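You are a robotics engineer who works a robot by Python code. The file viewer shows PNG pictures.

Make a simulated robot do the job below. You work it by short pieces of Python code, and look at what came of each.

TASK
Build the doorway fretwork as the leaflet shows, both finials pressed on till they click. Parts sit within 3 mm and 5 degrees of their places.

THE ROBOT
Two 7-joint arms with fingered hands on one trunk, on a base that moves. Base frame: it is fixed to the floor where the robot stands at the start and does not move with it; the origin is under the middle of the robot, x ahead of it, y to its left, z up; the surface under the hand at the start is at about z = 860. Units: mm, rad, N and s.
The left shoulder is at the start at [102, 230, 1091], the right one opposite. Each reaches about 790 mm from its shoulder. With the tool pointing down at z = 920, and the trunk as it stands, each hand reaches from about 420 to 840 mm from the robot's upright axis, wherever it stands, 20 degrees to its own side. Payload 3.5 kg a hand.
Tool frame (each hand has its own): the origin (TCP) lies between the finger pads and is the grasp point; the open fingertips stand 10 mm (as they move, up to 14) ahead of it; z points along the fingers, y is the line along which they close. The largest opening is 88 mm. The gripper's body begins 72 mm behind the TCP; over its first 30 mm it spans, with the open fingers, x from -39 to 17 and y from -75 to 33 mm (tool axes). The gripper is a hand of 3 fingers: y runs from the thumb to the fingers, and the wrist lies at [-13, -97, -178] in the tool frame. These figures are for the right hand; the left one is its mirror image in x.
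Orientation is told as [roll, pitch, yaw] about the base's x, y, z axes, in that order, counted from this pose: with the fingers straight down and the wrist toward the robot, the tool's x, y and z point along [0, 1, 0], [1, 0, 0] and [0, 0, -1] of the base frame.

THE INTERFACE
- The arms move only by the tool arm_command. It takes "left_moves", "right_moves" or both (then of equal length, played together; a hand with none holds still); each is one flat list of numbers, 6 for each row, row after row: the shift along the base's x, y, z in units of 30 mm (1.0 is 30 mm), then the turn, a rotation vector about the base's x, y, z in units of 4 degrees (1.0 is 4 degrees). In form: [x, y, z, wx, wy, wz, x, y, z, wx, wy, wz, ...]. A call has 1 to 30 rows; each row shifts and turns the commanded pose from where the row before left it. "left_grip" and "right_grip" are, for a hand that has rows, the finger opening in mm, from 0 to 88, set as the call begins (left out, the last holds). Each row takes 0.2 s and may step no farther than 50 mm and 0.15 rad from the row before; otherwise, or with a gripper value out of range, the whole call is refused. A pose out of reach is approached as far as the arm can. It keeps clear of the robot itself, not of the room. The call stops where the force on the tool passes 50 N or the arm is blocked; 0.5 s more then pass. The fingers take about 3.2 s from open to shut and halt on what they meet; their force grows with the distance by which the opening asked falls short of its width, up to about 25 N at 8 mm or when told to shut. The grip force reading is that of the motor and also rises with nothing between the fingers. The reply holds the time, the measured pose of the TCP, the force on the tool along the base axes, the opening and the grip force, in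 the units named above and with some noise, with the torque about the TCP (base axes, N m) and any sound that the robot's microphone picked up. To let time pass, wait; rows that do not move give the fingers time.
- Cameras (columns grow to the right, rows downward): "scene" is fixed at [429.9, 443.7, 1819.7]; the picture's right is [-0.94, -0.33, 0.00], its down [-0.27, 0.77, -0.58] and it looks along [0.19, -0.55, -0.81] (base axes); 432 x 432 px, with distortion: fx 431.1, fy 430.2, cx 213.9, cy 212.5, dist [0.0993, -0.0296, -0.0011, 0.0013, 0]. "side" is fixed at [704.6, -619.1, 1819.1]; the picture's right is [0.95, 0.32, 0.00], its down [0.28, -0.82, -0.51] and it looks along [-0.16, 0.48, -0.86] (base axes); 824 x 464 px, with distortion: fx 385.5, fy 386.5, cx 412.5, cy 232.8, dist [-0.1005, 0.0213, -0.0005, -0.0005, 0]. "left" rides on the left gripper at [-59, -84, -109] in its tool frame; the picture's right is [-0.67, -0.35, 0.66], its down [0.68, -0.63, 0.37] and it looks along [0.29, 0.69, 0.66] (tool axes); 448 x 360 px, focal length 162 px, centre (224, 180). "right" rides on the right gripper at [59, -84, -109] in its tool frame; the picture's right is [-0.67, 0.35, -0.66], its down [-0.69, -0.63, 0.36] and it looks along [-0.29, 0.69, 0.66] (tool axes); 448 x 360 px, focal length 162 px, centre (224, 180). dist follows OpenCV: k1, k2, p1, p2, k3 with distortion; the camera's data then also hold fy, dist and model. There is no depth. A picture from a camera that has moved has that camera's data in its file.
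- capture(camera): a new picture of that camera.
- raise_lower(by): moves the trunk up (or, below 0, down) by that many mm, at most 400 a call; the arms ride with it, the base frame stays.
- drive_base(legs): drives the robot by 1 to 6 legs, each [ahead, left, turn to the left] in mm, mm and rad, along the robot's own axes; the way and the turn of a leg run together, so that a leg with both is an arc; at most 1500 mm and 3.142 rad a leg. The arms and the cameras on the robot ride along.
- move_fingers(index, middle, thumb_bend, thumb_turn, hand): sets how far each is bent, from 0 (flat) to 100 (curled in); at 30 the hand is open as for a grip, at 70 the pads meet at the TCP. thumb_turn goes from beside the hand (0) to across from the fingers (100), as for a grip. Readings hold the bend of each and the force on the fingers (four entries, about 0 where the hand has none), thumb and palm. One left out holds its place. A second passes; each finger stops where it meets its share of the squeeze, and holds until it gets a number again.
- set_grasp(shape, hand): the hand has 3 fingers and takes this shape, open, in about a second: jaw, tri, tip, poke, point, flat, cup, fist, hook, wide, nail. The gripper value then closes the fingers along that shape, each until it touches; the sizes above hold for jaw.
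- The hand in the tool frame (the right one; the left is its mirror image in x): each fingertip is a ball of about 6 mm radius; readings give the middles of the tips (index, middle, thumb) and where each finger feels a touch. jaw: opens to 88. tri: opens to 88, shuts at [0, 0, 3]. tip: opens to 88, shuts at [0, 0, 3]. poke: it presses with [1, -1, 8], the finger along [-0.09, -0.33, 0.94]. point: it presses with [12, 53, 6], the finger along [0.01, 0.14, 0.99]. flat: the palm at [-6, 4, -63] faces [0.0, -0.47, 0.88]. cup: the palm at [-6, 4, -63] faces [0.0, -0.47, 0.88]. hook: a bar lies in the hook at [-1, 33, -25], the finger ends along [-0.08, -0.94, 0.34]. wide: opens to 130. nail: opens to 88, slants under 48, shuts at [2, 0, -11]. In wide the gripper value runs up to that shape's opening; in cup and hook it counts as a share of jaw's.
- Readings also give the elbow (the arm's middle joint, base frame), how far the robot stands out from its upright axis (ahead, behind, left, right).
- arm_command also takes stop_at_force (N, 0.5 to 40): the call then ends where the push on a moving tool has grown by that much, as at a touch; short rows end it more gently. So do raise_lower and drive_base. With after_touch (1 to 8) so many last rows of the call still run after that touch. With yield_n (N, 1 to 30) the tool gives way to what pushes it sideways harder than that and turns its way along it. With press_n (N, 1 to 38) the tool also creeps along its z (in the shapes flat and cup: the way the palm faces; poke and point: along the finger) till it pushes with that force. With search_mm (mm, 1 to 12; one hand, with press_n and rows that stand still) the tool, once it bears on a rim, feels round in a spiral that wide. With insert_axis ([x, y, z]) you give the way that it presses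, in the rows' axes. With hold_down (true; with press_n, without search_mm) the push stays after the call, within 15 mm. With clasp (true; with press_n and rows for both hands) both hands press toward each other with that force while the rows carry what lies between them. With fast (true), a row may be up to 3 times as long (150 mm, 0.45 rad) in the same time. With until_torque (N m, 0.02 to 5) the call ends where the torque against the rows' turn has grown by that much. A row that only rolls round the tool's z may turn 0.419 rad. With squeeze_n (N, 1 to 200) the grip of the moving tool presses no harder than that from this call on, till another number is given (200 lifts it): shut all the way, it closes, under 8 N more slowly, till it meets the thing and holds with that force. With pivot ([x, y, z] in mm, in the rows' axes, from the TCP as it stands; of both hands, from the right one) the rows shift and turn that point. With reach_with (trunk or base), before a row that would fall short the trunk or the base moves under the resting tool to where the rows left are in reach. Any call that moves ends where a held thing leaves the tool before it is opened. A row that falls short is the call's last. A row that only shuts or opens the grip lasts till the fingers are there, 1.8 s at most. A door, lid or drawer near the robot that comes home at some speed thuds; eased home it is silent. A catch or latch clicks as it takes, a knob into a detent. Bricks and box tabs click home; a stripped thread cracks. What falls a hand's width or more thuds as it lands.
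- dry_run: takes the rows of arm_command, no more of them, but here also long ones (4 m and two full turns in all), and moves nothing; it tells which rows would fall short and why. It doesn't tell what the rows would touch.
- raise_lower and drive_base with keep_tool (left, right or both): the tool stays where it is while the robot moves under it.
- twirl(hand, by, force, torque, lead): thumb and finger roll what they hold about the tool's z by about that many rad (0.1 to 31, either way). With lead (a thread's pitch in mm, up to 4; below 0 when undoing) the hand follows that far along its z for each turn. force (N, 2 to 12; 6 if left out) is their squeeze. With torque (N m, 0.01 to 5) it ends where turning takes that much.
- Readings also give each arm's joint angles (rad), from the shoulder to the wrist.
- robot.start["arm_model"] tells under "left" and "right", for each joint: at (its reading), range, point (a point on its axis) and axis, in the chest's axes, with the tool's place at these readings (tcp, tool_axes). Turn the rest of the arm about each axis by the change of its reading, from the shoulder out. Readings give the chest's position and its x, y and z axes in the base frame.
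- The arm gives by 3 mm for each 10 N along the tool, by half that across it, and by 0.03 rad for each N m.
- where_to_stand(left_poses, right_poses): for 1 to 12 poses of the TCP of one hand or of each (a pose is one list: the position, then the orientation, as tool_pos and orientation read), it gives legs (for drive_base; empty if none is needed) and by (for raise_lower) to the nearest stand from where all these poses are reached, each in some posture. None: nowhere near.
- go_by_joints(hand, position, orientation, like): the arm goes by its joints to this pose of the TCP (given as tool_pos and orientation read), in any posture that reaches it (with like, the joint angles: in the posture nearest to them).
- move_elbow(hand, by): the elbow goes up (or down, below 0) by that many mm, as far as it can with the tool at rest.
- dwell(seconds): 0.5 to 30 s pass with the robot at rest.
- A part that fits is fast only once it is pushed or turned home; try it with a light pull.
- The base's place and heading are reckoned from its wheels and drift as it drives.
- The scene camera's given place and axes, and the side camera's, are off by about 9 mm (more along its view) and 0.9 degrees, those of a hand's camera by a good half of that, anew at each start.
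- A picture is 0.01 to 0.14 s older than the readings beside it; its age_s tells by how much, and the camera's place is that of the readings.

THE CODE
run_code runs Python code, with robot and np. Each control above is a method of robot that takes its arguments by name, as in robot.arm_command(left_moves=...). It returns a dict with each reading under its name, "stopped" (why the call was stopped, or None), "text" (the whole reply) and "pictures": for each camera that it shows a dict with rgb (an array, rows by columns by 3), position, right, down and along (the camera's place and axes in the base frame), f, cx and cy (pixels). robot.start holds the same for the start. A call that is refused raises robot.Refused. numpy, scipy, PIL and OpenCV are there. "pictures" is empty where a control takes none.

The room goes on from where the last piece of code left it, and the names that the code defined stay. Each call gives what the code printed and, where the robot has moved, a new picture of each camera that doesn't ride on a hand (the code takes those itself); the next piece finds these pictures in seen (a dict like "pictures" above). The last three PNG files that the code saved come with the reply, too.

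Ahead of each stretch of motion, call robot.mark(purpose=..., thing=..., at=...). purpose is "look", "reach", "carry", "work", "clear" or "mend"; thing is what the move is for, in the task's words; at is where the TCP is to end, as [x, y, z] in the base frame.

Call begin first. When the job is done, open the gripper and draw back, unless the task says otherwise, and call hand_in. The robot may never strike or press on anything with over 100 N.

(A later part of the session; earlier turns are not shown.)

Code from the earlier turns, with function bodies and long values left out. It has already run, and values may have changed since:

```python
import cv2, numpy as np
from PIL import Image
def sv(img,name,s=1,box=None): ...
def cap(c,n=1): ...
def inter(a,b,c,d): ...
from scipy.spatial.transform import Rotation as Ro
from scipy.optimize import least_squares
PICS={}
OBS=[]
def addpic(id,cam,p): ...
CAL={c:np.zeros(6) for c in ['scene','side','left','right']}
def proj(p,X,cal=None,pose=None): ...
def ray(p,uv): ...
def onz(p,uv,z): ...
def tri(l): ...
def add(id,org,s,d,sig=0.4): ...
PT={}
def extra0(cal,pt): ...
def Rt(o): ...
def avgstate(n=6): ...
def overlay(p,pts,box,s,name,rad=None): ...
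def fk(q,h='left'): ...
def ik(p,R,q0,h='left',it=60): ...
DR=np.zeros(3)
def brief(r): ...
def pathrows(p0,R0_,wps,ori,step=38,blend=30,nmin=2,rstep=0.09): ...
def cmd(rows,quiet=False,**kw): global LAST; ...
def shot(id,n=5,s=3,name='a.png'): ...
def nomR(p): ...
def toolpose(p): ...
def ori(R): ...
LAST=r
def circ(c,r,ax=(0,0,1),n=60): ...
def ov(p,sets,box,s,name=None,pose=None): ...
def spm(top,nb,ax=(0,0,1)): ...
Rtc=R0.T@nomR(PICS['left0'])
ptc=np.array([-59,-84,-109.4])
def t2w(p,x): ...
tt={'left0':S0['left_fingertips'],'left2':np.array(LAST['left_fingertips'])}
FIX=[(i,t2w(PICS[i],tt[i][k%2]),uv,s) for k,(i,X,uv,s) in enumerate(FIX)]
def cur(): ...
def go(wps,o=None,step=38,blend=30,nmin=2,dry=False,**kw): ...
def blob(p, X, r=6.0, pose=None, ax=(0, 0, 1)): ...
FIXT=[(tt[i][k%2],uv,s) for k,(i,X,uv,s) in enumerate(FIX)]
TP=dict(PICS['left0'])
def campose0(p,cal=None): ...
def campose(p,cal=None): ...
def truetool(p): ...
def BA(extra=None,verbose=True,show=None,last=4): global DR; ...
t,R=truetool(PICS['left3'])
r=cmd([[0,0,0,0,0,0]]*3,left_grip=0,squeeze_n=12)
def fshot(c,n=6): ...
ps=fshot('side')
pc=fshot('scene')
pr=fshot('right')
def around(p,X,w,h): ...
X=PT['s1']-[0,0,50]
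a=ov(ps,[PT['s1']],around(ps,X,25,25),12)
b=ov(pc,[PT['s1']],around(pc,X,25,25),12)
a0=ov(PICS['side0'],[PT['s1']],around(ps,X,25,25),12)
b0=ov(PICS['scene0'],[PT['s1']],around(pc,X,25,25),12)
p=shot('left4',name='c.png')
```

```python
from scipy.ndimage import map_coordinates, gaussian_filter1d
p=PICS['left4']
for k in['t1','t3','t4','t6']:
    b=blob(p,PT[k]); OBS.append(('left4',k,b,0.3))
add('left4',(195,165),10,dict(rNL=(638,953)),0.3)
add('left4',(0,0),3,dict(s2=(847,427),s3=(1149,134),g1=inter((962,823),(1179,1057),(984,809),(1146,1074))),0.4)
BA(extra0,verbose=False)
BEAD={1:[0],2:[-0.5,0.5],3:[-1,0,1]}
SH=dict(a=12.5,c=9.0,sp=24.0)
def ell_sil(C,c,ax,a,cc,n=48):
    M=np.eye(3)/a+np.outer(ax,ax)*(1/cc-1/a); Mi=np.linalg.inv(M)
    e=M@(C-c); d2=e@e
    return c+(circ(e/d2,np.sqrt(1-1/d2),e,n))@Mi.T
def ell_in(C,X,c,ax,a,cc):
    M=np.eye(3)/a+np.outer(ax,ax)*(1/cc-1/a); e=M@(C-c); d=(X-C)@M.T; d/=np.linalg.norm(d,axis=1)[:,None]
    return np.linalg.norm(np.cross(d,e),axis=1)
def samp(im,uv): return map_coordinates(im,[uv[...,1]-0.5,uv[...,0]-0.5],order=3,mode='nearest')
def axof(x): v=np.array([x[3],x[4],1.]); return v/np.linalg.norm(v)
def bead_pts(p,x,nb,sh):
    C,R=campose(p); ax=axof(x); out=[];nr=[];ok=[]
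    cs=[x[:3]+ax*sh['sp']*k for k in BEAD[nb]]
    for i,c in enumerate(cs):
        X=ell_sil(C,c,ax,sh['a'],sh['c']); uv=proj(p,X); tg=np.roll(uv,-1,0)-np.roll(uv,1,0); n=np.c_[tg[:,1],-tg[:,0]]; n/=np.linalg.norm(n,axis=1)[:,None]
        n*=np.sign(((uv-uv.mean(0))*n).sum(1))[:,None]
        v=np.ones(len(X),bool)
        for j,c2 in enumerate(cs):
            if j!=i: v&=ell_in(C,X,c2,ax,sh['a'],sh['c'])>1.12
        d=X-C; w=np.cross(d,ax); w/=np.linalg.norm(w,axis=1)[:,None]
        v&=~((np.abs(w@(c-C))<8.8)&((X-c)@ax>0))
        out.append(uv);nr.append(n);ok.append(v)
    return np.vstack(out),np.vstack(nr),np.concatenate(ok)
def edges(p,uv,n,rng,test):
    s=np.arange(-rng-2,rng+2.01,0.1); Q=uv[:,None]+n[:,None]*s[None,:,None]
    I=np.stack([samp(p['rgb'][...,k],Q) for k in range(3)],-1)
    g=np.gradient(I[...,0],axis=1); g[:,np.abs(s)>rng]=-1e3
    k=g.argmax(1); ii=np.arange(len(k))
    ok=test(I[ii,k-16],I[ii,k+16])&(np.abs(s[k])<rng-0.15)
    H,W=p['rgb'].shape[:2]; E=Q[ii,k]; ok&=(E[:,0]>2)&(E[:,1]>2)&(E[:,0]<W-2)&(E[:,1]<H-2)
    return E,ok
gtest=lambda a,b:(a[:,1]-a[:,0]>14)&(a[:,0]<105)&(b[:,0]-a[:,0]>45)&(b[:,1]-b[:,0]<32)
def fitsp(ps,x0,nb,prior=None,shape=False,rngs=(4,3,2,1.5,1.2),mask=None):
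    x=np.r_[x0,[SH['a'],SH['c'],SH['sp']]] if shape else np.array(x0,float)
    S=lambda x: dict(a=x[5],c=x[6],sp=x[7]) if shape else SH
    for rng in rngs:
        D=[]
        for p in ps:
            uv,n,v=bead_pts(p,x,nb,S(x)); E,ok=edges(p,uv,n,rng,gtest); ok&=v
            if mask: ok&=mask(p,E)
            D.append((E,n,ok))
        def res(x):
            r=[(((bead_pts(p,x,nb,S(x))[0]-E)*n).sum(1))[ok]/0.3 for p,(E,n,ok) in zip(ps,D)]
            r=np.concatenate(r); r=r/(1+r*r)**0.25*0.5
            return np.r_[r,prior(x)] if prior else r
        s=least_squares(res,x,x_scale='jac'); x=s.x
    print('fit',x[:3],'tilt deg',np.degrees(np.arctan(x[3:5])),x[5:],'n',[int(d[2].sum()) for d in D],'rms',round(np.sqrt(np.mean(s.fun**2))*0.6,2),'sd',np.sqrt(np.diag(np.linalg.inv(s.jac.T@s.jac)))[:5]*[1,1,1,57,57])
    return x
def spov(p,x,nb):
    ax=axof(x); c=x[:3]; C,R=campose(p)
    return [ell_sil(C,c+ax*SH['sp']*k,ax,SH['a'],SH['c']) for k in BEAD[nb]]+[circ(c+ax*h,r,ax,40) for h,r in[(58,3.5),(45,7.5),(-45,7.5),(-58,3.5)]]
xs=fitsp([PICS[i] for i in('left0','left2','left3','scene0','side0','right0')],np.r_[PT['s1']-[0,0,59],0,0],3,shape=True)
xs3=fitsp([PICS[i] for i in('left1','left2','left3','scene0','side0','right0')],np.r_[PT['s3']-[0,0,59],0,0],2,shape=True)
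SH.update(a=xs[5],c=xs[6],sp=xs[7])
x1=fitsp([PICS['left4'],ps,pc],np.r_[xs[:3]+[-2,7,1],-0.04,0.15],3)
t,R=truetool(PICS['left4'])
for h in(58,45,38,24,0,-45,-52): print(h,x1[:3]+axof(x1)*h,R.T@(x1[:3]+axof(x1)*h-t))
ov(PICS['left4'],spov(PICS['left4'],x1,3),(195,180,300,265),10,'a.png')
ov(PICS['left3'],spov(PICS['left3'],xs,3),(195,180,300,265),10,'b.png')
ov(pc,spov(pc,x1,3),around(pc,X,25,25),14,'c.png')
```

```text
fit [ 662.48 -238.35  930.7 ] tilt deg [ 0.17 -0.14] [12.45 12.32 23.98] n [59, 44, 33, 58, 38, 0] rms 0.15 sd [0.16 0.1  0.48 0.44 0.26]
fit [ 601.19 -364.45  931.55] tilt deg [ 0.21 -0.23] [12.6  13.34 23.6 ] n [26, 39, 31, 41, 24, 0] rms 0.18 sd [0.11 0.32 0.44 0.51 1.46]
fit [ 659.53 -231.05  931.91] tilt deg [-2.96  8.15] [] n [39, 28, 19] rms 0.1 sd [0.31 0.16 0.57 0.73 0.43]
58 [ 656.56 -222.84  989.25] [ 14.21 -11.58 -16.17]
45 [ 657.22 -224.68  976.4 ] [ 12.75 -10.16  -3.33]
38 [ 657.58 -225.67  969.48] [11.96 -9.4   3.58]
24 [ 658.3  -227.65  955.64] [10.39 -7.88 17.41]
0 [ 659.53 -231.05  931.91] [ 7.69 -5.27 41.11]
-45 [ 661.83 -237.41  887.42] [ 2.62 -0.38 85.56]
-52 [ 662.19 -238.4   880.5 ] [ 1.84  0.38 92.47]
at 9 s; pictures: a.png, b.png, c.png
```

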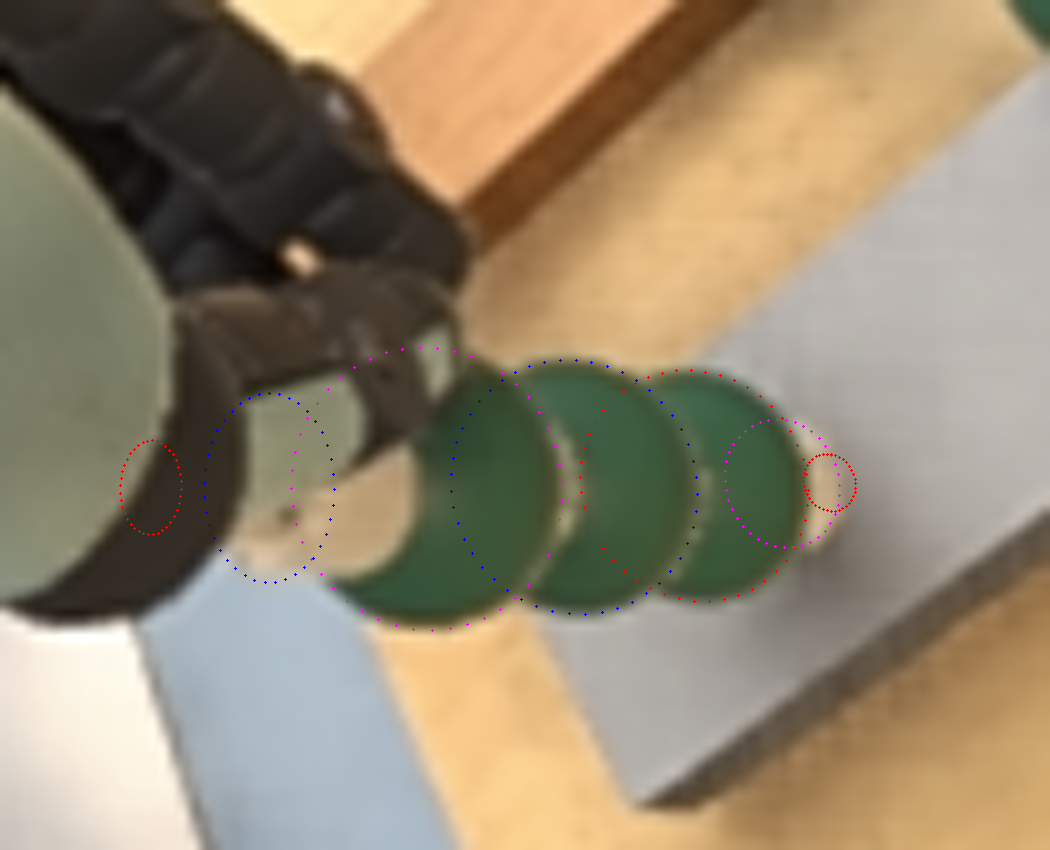

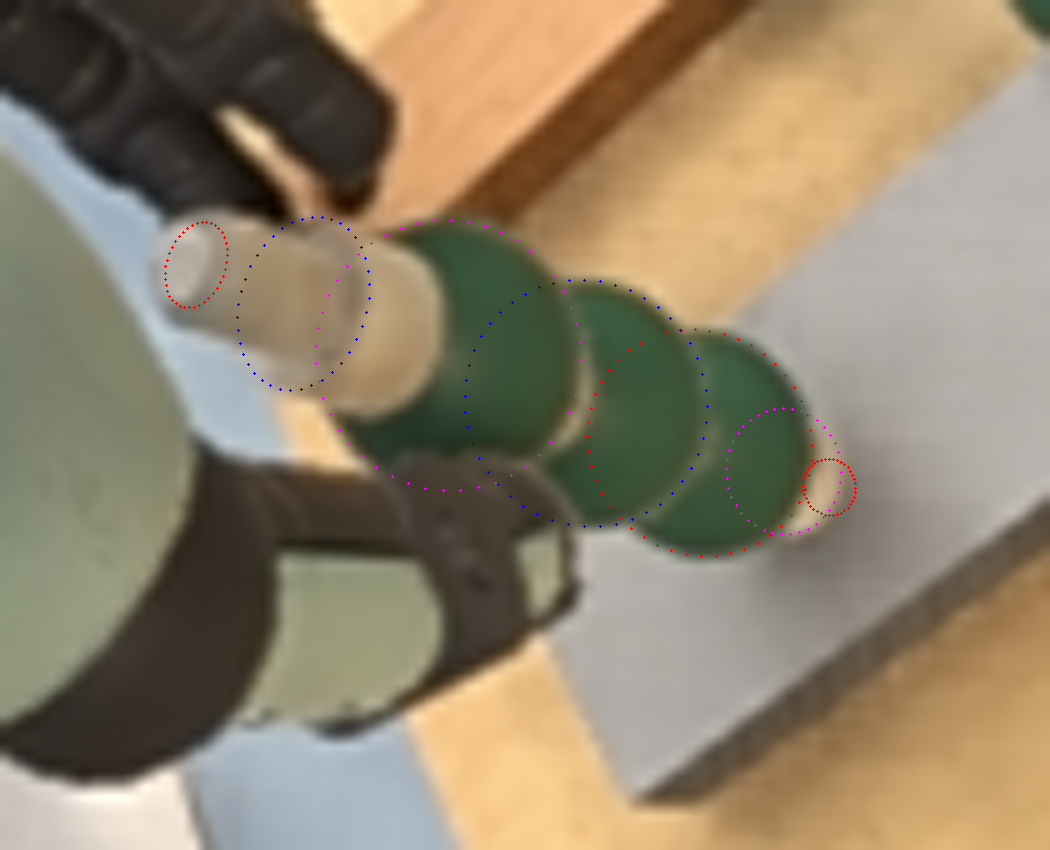

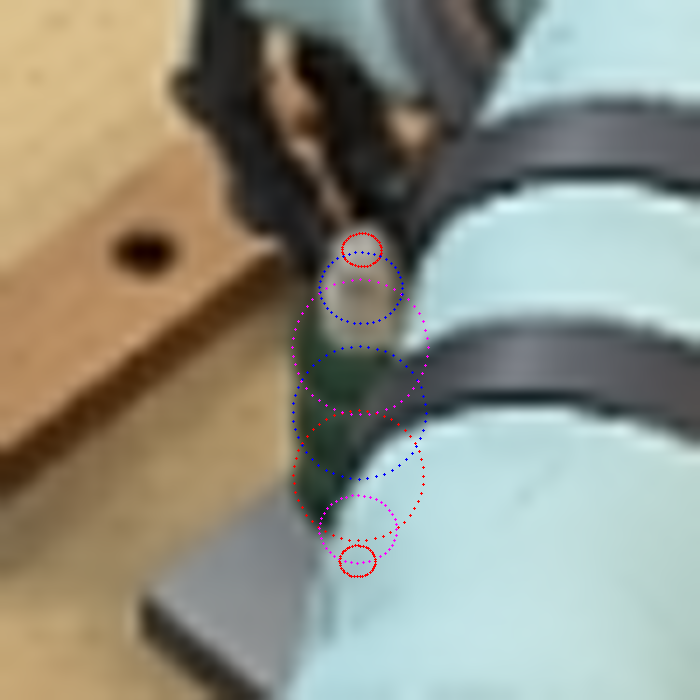

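```python
SH.update(a=12.5,c=12.5,sp=24)
o=[0,0,-0.45]
robot.mark(purpose="mend",thing="three-bead spindle",at=[662,-239,975])
d=Rt(o)@np.array([-4.5,0,-2.5])/30
r=cmd([[*d,0,0,0]]+[[0]*6]*6,left_grip=32)
p=shot('left5',name=None)
def reg(id,keys,r=6.0,tol=2.5):
    p=PICS[id]
    for k in keys:
        uv=proj(p,PT[k])
        if not(8<uv[0]<440 and 8<uv[1]<352): continue
        b=blob(p,PT[k],r)
        if b is not None and np.linalg.norm(b-uv)<tol: OBS.append((id,k,b,0.3))
        else: print('skip',k,b,uv)
reg('left5',['t1','t3','t4','t6'])
ov(p,spov(p,xs,3),(195,165,300,265),10,'a.png')
```

```text
t 10.7 stop None pos [658.8, -245.5, 973.8] ori [0.009, 0.002, -0.444] F [-0.1, 0.9, -0.1] T [0.0, 0.0, 0.0] open 32.3 gf 0.1 ff [0.0, 0.0, 0.0, 0.0, 0.0, 0.1] tips [[-4.3, 21.5, 4.1], [8.9, 21.8, 3.3], [0.5, -22.8, 3.0]]
   * left_mean force: [0.0, -0.02, -0.11]
   * right_mean force: [0.16, 0.1, 0.03]
   * left joints allow a turn about the tool's z of: [2.094, -1.745]
skip t6 [423.5   14.32] [426.55  12.28]
at 11 s; pictures: scene, side, a.png
```

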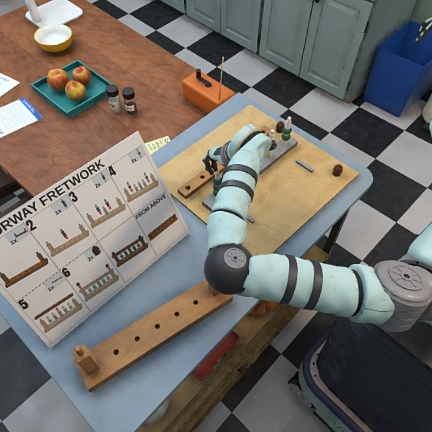

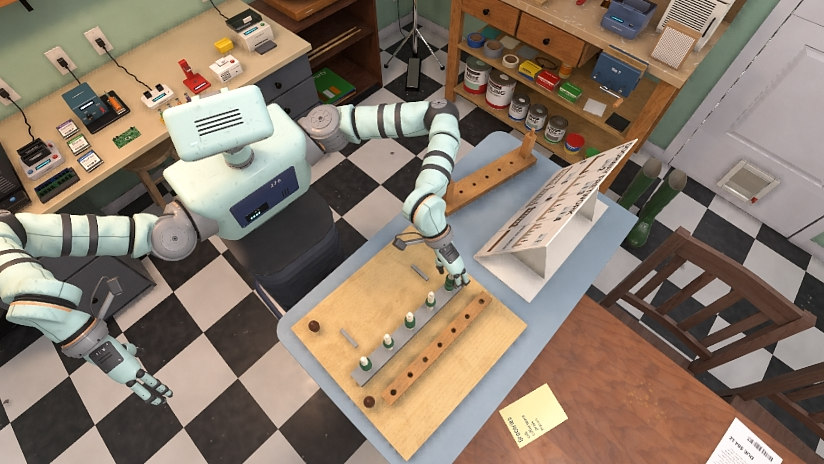

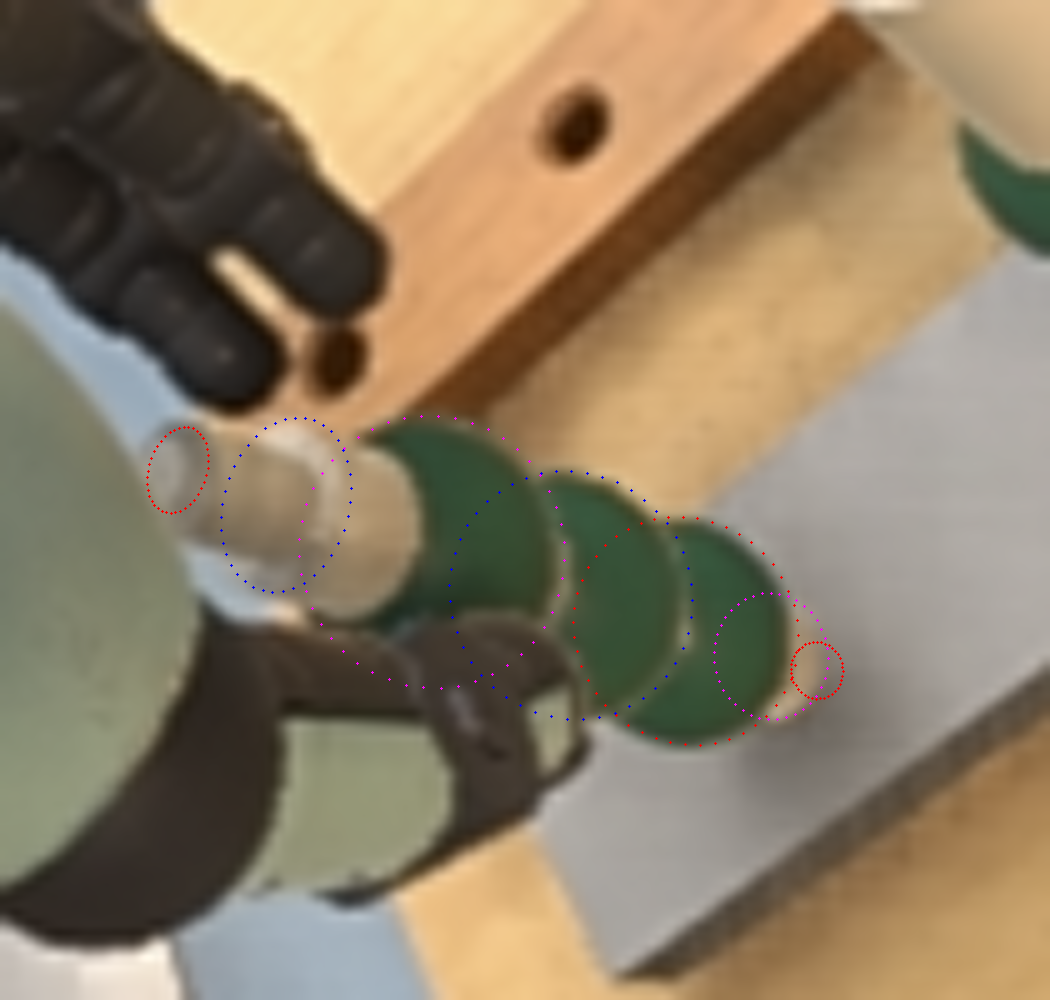

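```python
OBS[:]=[q for q in OBS if not(q[1]=='t6' and q[0] in('left3','left4')) and not (q[1]=='g1' and q[0] in('left2','left3','left4'))]
add('left5',(195,165),10,dict(rNL=(617,972)),0.3)
BA(extra0,show='s',last=6)
p=PICS['left5']
ZC=xs[2]
up=lambda z:(lambda x: np.r_[(x[2]-z)/0.5,x[3:5]/0.005])
xs=fitsp([PICS[i] for i in('left0','left2','left3','scene0','side0')],xs[:5],3); ZC=xs[2]
x1=fitsp([p],xs[:5],3,prior=up(ZC))
t,R=truetool(p); g=R.T@(x1[:3]+[0,0,41.3]-t); print(g)
d=R@(g-[0.7,-0.2,3.2]); print(d)
```

```text
drift [-0.98  1.02] -0.0004
left [-2.1 -0.1  7.5] [-0.56 -0.12  0.3 ] sd [0.6 0.7 2.3]
s1 [ 662.2 -238.3  990. ] [2.1 0.7 1.9]
s2 [ 631.8 -301.3  988.9] [2.1 0.8 2. ]
s3 [ 601.1 -364.1  989.1] [2.  0.9 1.9]
s4 [ 570.6 -427.3  989.4] [2.  1.1 2.1]
s5 [ 540.  -490.   989.7] [2.  1.3 2.1]
right0 rms 0.23 [] [-0.24 -0.14  0.08 -0.53  0.11 -1.2 ]
left1 rms 0.19 [] [-0.06  0.14 -0.6   1.26  1.22 -0.66]
left2 rms 0.14 [] [ 0.41  0.05  0.37  0.84 -0.3   1.12]
left3 rms 0.12 [] [ 0.27 -0.34  0.48 -1.02 -1.28  0.27]
left4 rms 0.14 [] [ 0.34  0.12 -0.71  0.12  0.95  0.64]
left5 rms 0.13 [] [-0.77 -0.18  0.43 -0.53  0.7  -0.48]
fit [ 662.28 -238.2   931.26] tilt deg [-0.04 -0.02] [] n [57, 44, 32, 57, 37] rms 0.15 sd [0.16 0.09 0.36 0.39 0.25]
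fit [ 662.09 -237.88  931.26] tilt deg [-0.02  0.1 ] [] n [32] rms 0.14 sd [0.4  0.16 0.49 0.28 0.24]
[ 7.44 -0.81  1.08]
[2.33 6.34 2.16]
at 11 s; pictures: none, as the robot has not moved
```

```python
r=cmd([[*(d/30),0,0,0],[0]*6],left_grip=23)
p=shot('left6',name=None); reg('left6',['t1','t3','t4']); BA(extra0,verbose=False)
x1=fitsp([p],xs[:5],3,prior=up(ZC))
t,R=truetool(p); g=R.T@(x1[:3]+[0,0,41.3]-t); print(g)
ov(p,spov(p,x1,3),(195,165,300,265),10,'a.png')
if abs(g[0]-0.7)<1.2 and abs(g[1])<1.5 and abs(g[2]-3.2)<1.8:
    r=cmd([[0]*6]*3,left_grip=10,squeeze_n=5)
    p=shot('left7',name=None); reg('left7',['t1','t3','t4']); BA(extra0,verbose=False)
    x1=fitsp([p],xs[:5],3,prior=lambda x:np.r_[(x[:3]-50*axof(x)-(xs[:3]-[0,0,50]))/0.6])
    t,R=truetool(p); g=R.T@(x1[:3]+41.3*axof(x1)-t); print(g)
    ov(p,spov(p,x1,3),(195,165,300,265),10,'b.png')
```

```text
t 11.7 stop None pos [662.4, -238.7, 976.4] ori [0.009, 0.002, -0.444] F [-0.3, -0.5, 0.4] T [-0.01, 0.02, 0.01] open 22.3 gf 0.1 ff [0.1, 0.0, 0.1, 0.1, 0.1, 0.0] tips [[-5.0, 15.3, 2.8], [9.5, 16.6, 3.4], [-0.6, -15.3, 1.6]]
   * left joints allow a turn about the tool's z of: [1.92, -1.745]
fit [ 662.48 -238.37  931.21] tilt deg [-0.04  0.06] [] n [41] rms 0.1 sd [0.33 0.13 0.48 0.28 0.23]
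[ 0.29 -0.85  3.93]
t 13.1 stop None pos [662.3, -238.7, 976.4] ori [0.009, 0.002, -0.444] F [0.6, -0.4, -0.3] T [-0.01, -0.03, -0.03] open 10.4 gf 3.7 ff [1.0, 1.9, 0.0, 0.0, 2.5, 0.0] tips [[-5.4, 8.2, 3.0], [10.2, 11.0, 2.5], [0.6, -10.4, 1.2]]
   * left_mean force: [0.09, -0.35, 0.22]
   * left_touch: [[-1.7, 4.4, 2.5], [8.0, 6.9, 2.8], [1.9, -6.0, 2.0]]
   * right_mean force: [0.11, 0.34, -0.21]
   * left joints allow a turn about the tool's z of: [1.92, -1.745]
fit [ 662.52 -236.77  931.27] tilt deg [0.2  1.95] [] n [38] rms 0.11 sd [0.56 0.16 0.56 0.96 0.39]
[ 3.23 -1.93  3.9 ]
at 13 s; pictures: scene, side, a.png, b.png
```

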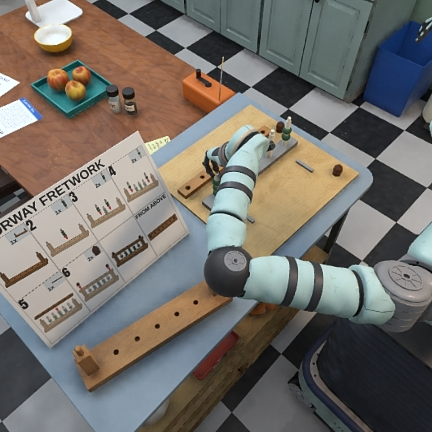

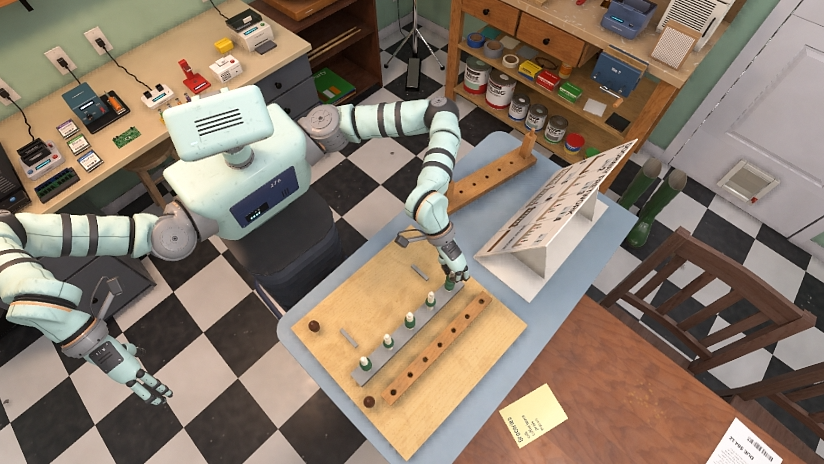

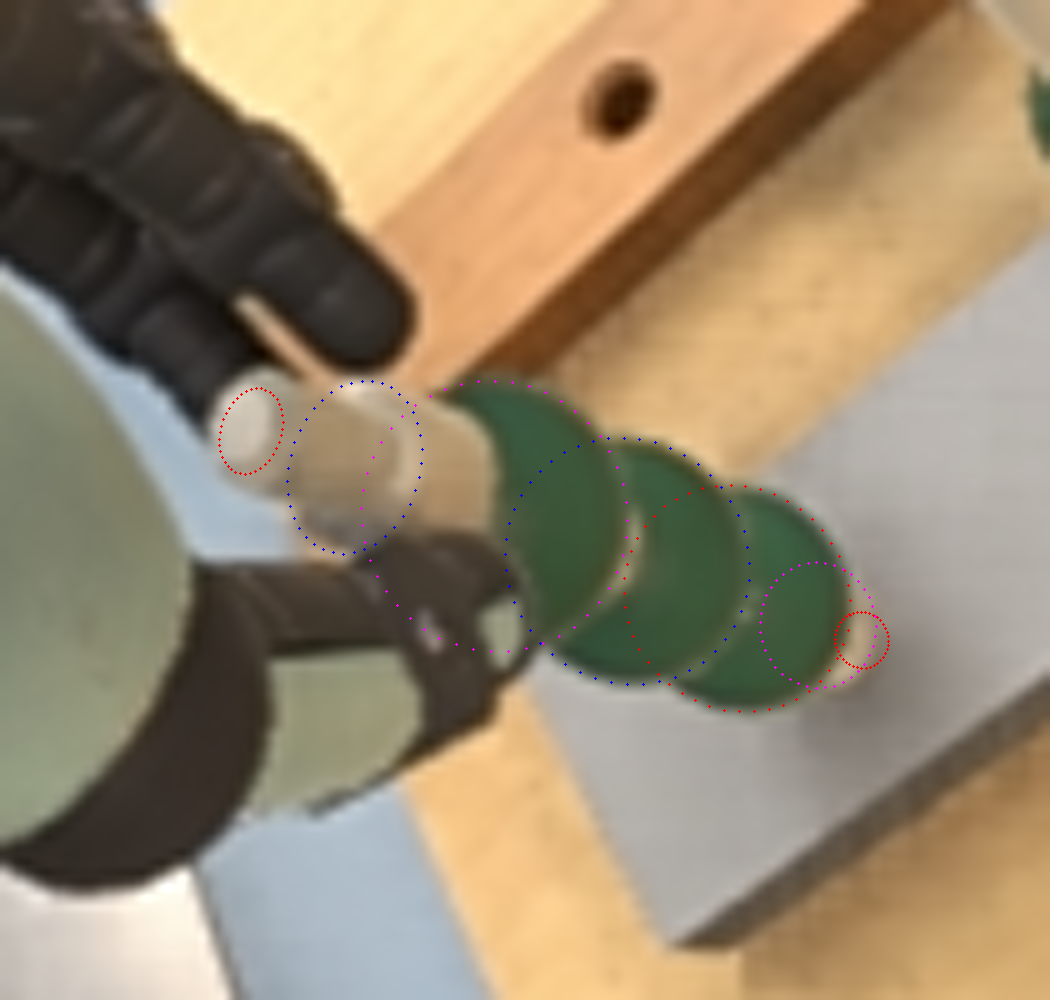

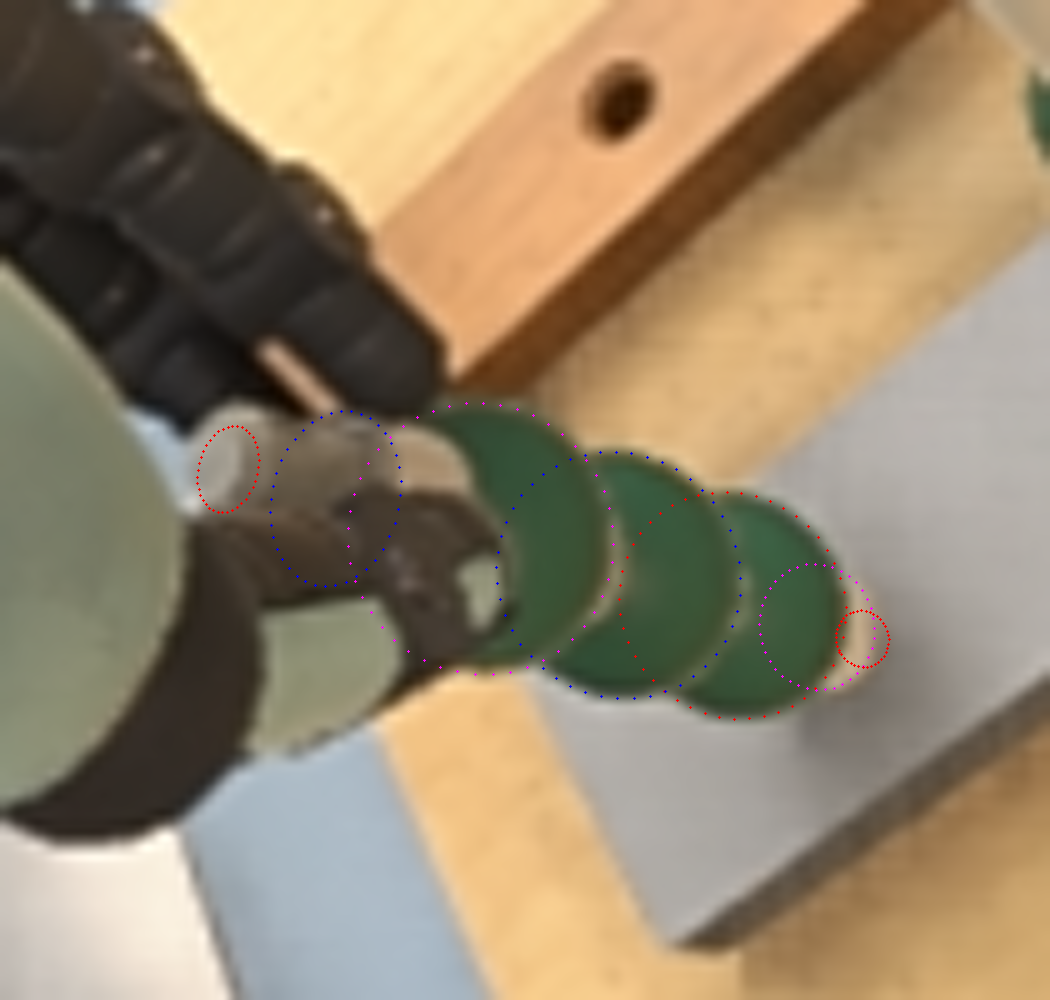

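```python
def circ3(T):
    T=np.array(T); A=np.c_[2*T[:,:2],np.ones(3)]; s=np.linalg.solve(A,(T[:,:2]**2).sum(1)); return s[:2],np.sqrt(s[2]+s[:2]@s[:2])
print(circ3(LAST['left_touch']))
CORR=np.array([1.0,2.3,2.3])   # felt minus seen, tool axes
t,R=truetool(PICS['left7']); g=R.T@(xs[:3]+[0,0,41.0]-t)+CORR; print(g)
d=R@(g-[0.0,-0.5,2.6]); print(d)
r=cmd([[0]*6,[0]*6,[*(d/30),0,0,0]],left_grip=19)
p=shot('left8',name=None); reg('left8',['t1','t3','t4']); BA(extra0,verbose=False)
x1=fitsp([p],xs[:5],3,prior=up(ZC))
t,R=truetool(p); g=R.T@(x1[:3]+[0,0,41.0]-t)+CORR; print(g)
ov(p,spov(p,x1,3),(195,165,300,265),10,'a.png')
if abs(g[0])<1.2 and abs(g[1]+0.5)<1.5 and abs(g[2]-2.6)<1.8:
    r=cmd([[0]*6]*3,left_grip=10,squeeze_n=5)
    p=shot('left9',name=None); reg('left9',['t1','t3','t4']); BA(extra0,verbose=False)
    x1=fitsp([p],xs[:5],3,prior=lambda x:np.r_[(x[:3]-50*axof(x)-(xs[:3]-[0,0,50]))/0.6])
    t,R=truetool(p); g=R.T@(x1[:3]+41*axof(x1)-t)+CORR; print(g)
    ov(p,spov(p,x1,3),(195,165,300,265),10,'b.png')
    if len(LAST['left_touch'])==3: print(circ3(LAST['left_touch']))
```

```text
(array([4.43, 0.7 ]), np.float64(7.158244851317589))
[1.5  1.25 6.47]
[ 2.22  0.64 -3.86]
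t 14.7 stop None pos [666.6, -238.6, 974.2] ori [0.009, 0.002, -0.444] F [0.5, 0.5, -0.3] T [0.02, 0.0, 0.02] open 19.9 gf 0.2 ff [0.1, 0.0, 0.0, 0.0, 0.0, 0.0] tips [[-4.6, 15.4, 2.3], [9.9, 16.4, 3.8], [-0.2, -15.5, 2.7]]
   * left joints allow a turn about the tool's z of: [2.094, -1.745]
fit [ 661.69 -237.96  931.2 ] tilt deg [-0.02  0.07] [] n [38] rms 0.12 sd [0.34 0.13 0.48 0.28 0.23]
[-0.61 -0.97  3.51]
t 15.9 stop None pos [666.4, -238.6, 974.4] ori [0.009, 0.002, -0.444] F [0.3, 0.9, -0.6] T [0.01, 0.03, -0.02] open 12.6 gf 3.8 ff [1.5, 0.2, 0.0, 0.2, 1.7, 0.0] tips [[-4.5, 12.2, 2.9], [8.6, 10.6, 2.9], [-0.4, -10.9, 1.7]]
   * left_mean force: [0.17, -0.15, 0.08]
   * left_touch: [[-3.9, 7.4, 3.1], -, [0.0, -6.0, 2.1]]
   * right_mean force: [0.01, -0.23, 0.38]
   * left joints allow a turn about the tool's z of: [2.094, -1.745]
fit [ 662.68 -238.02  931.23] tilt deg [0.6  0.07] [] n [42] rms 0.12 sd [0.53 0.14 0.56 0.88 0.33]
[-0.05  0.6   3.84]
Traceback (most recent call last):
  File "code25", line 19, in <module>
    if len(LAST['left_touch'])==3: print(circ3(LAST['left_touch']))
                                         ~~~~~^^^^^^^^^^^^^^^^^^^^
  File "code25", line 3, in circ3
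    T=np.array(T); A=np.c_[2*T[:,:2],np.ones(3)]; s=np.linalg.solve(A,(T[:,:2]**2).sum(1)); return s[:2],np.sqrt(s[2]+s[:2]@s[:2])
ValueError: setting an array element with a sequence. The requested array has an inhomogeneous shape after 1 dimensions. The detected shape was (3,) + inhomogeneous part.
at 16 s; pictures: scene, side, a.png, b.png
```

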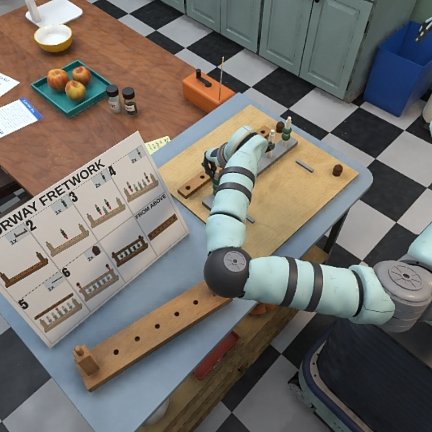

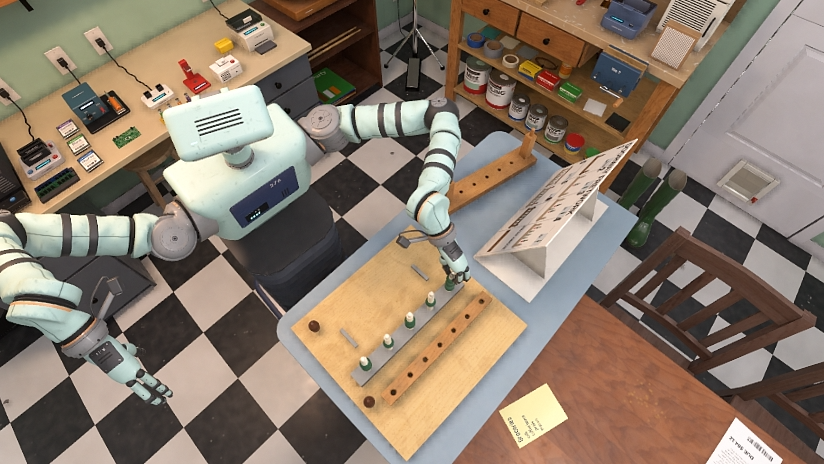

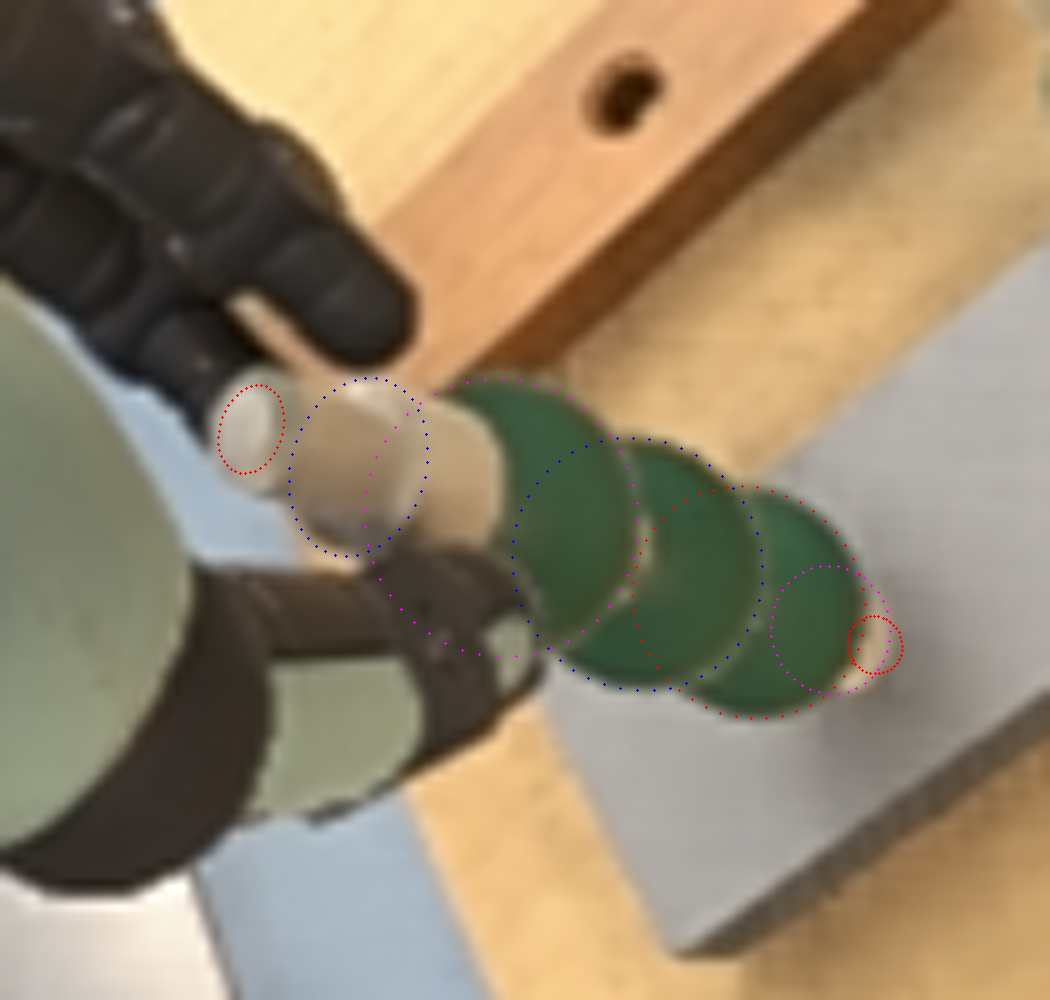

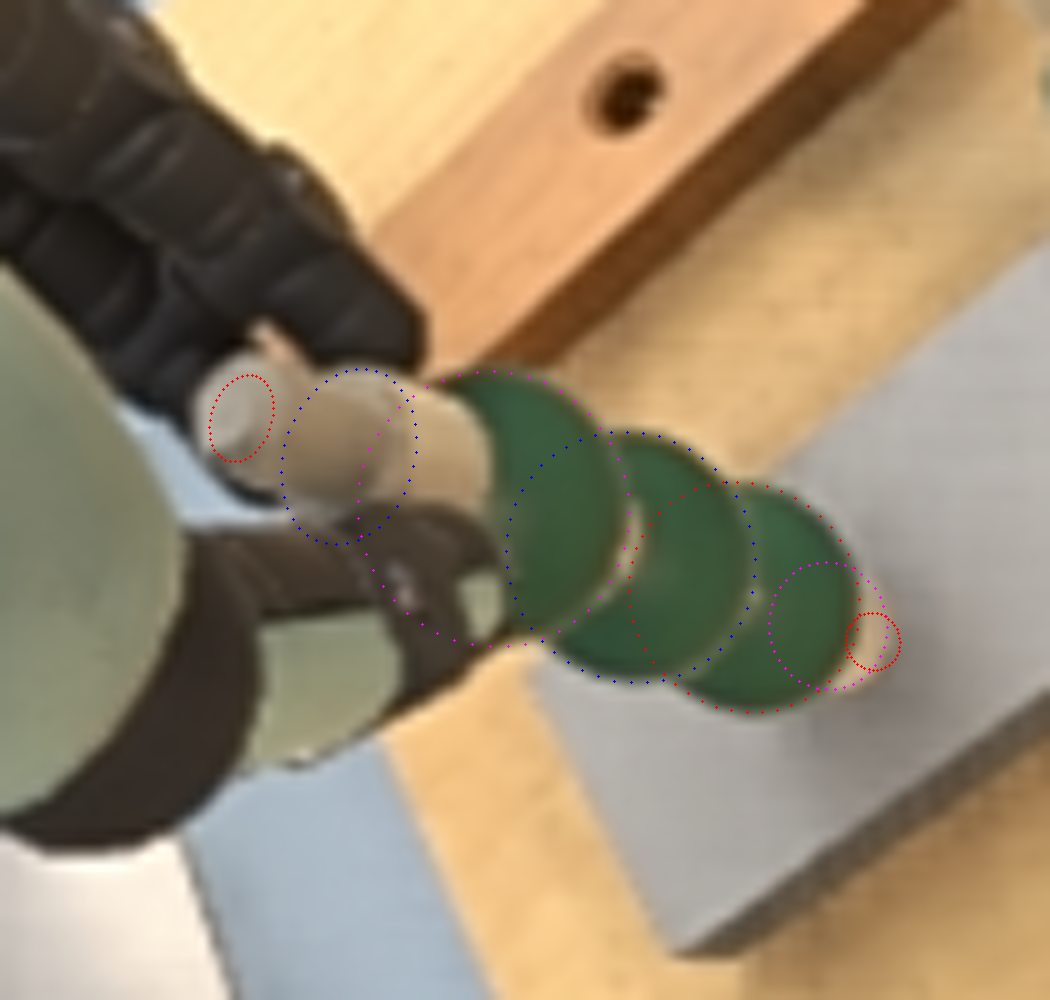

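```python
robot.mark(purpose="carry",thing="three-bead spindle",at=[float(PT['h3'][0]),float(PT['h3'][1]),976])
r=cmd([[0,0,v/30,0,0,0] for v in(3,5,7,8,7)])
p=shot('left10',name=None); reg('left10',['t1','t3','t4','t5']); BA(extra0,verbose=False)
def inhand(p,nb,h=41,gz=None,x0=None):
    t,R=truetool(p); st=p['state']
    tc=[q for q in st.get('left_touch',[]) if isinstance(q,(list,tuple)) and len(q)==3]
    return t,R,tc
print(LAST.get('left_touch'))
t9,R9=truetool(PICS['left9']); G=R9.T@(x1[:3]+42*axof(x1)-t9); A=R9.T@axof(x1)
def fitheld(p,nb,G,A,h=42):
    t,R=truetool(p); gw=t+R@G; a=R@A
    x=fitsp([p],np.r_[gw-h*a,a[:2]/a[2]],nb,prior=lambda x:np.r_[(x[:3]+h*axof(x)-gw)/0.5,(x[3:5]-a[:2]/a[2])/0.03])
    print('grip pt in tool',R.T@(x[:3]+h*axof(x)-t),'was',G,'tip',x[:3]-58*axof(x))
    return x
x2=fitheld(p,3,G,A)
ov(p,spov(p,x2,3),(195,165,310,265),10,'a.png')
ps=fshot('side'); ov(ps,spov(ps,x2,3),around(ps,x2[:3],25,25),14,'b.png')
```

```text
t 17.3 stop None pos [665.1, -240.5, 1003.7] ori [0.009, 0.002, -0.444] F [0.6, -0.1, 0.5] T [0.0, -0.02, 0.0] open 13.2 gf 4.0 ff [1.8, 0.3, 0.0, 0.0, 2.0, 0.0] tips [[-4.5, 12.2, 2.9], [8.6, 10.6, 2.9], [-0.4, -10.9, 1.7]]
   * left_touch: [[-2.8, 8.1, 3.0], -, [0.2, -5.1, 2.5]]
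   * left joints allow a turn about the tool's z of: [1.92, -1.571]
[[-2.8, 8.1, 3.0], None, [0.2, -5.1, 2.5]]
fit [ 660.8  -238.88  961.35] tilt deg [ 1.58 -0.35] [] n [35] rms 0.12 sd [0.28 0.14 0.48 0.51 0.35]
grip pt in tool [-1.05 -1.68  0.54] was [-0.98 -1.7   0.52] tip [ 659.2  -238.52  903.37]
at 17 s; pictures: scene, side, a.png, b.png
```

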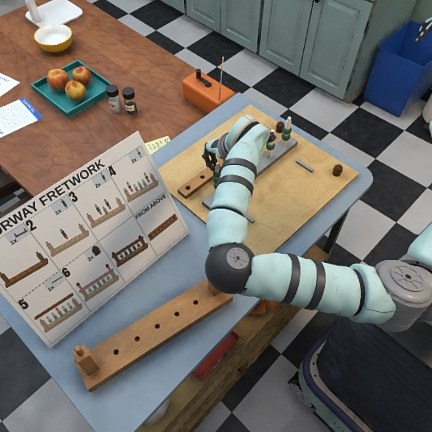

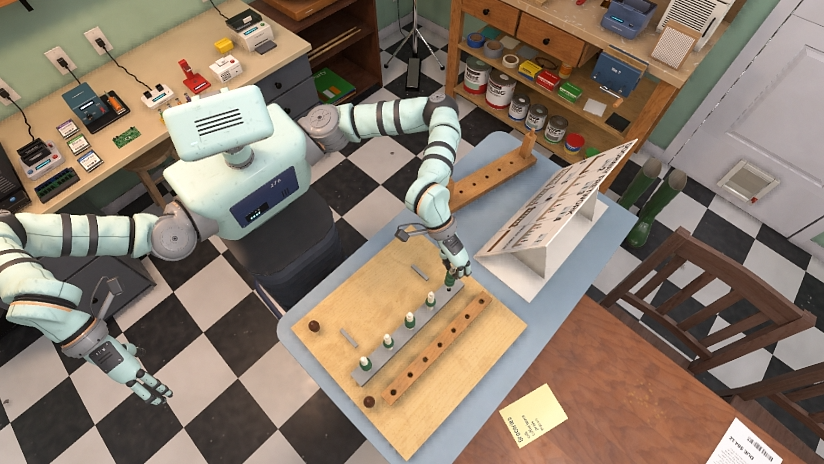

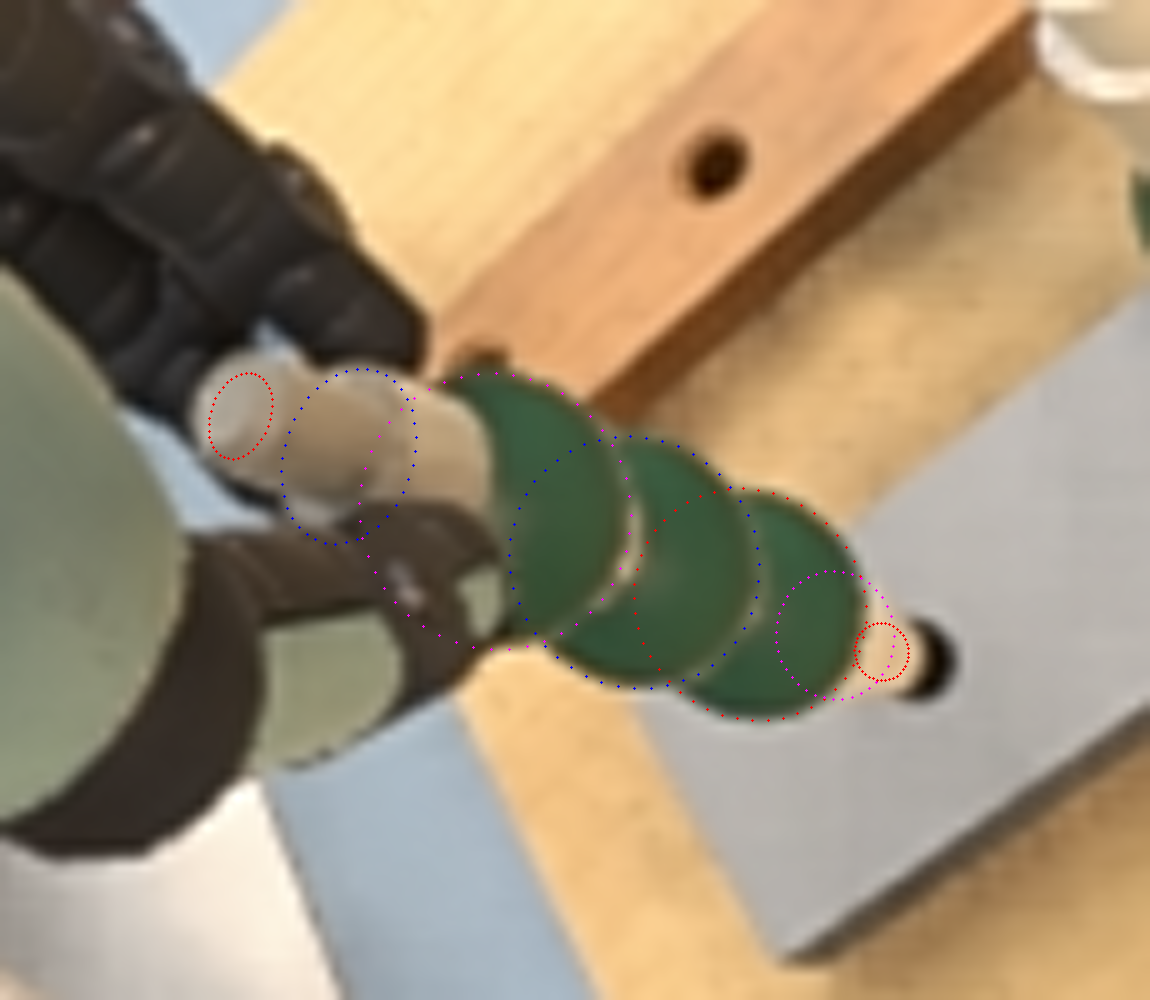

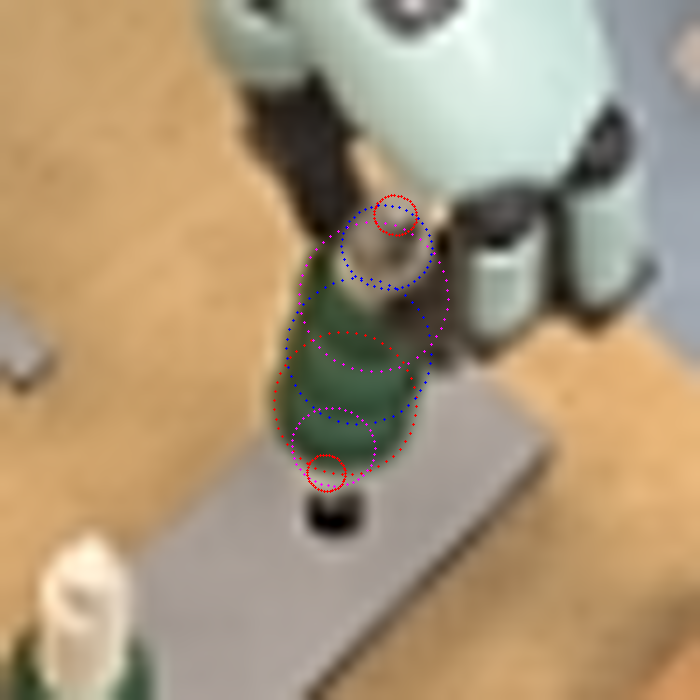

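```python
t,R=truetool(PICS['left10']); G=R.T@(x2[:3]+42*axof(x2)-t); A=R.T@axof(x2); TIP=G-100*A
def upright(o,A,frac=1.0):
    R=Rt(o); a=R@A; v=np.cross(a,[0,0,1]); return ori(Ro.from_rotvec(v*frac).as_matrix()@R)
o=upright([0,0,-0.6],A,0.7); print(o)
tg=PT['h3']+[0,0,16]-Rt(o)@TIP
r=go([t+[-8,25,25],[645,-80,1035],tg+[-4,-25,25],tg],o,step=34,blend=40)
p=shot('left11')
print(LAST['left_joint angles'],LAST['left_elbow'])
x2=fitheld(p,3,G,A)
ov(p,spov(p,x2,3)+[circ(PT['h%d'%i],6) for i in range(1,6)],(195,140,380,310),7,'b.png')
ps=fshot('side'); pc=fshot('scene')
Image.fromarray(np.hstack([ov(q,spov(q,x2,3),around(q,x2[:3],25,25),14) for q in(ps,pc)])).save('c.png')
```

```text
[ 0.01 -0.02 -0.6 ]
t 21.1 stop None pos [672.0, 150.4, 1003.6] ori [0.005, -0.013, -0.603] F [-0.7, 0.8, -0.4] T [0.01, 0.01, 0.0] open 11.6 gf 5.3 ff [2.6, 0.4, 0.0, 0.0, 3.2, 0.0] tips [[-4.5, 12.2, 2.9], [8.6, 10.6, 2.9], [-0.4, -10.9, 1.7]]
   * left_touch: [[-4.3, 8.5, 3.1], [6.3, 6.2, 2.8], [-0.8, -5.7, 2.3]]
   * left joints allow a turn about the tool's z of: [0.698, -1.92]
   cam-derived [ 672.1   150.86 1002.08] [0.0056, -0.0136, -0.6007] aim [ 671.03  149.21 1004.57]
[1.604, 2.229, -1.438, 1.751, 2.395, -1.059, -0.04] [316.1, 291.0, 1182.9]
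fit [669.24 150.44 959.55] tilt deg [1.17 0.19] [] n [25] rms 0.12 sd [0.39 0.15 0.47 0.59 0.35]
grip pt in tool [-1.38 -1.5   0.51] was [-1.05 -1.68  0.54] tip [668.05 150.25 901.56]
at 21 s; pictures: scene, side, a.png, b.png, c.png
```

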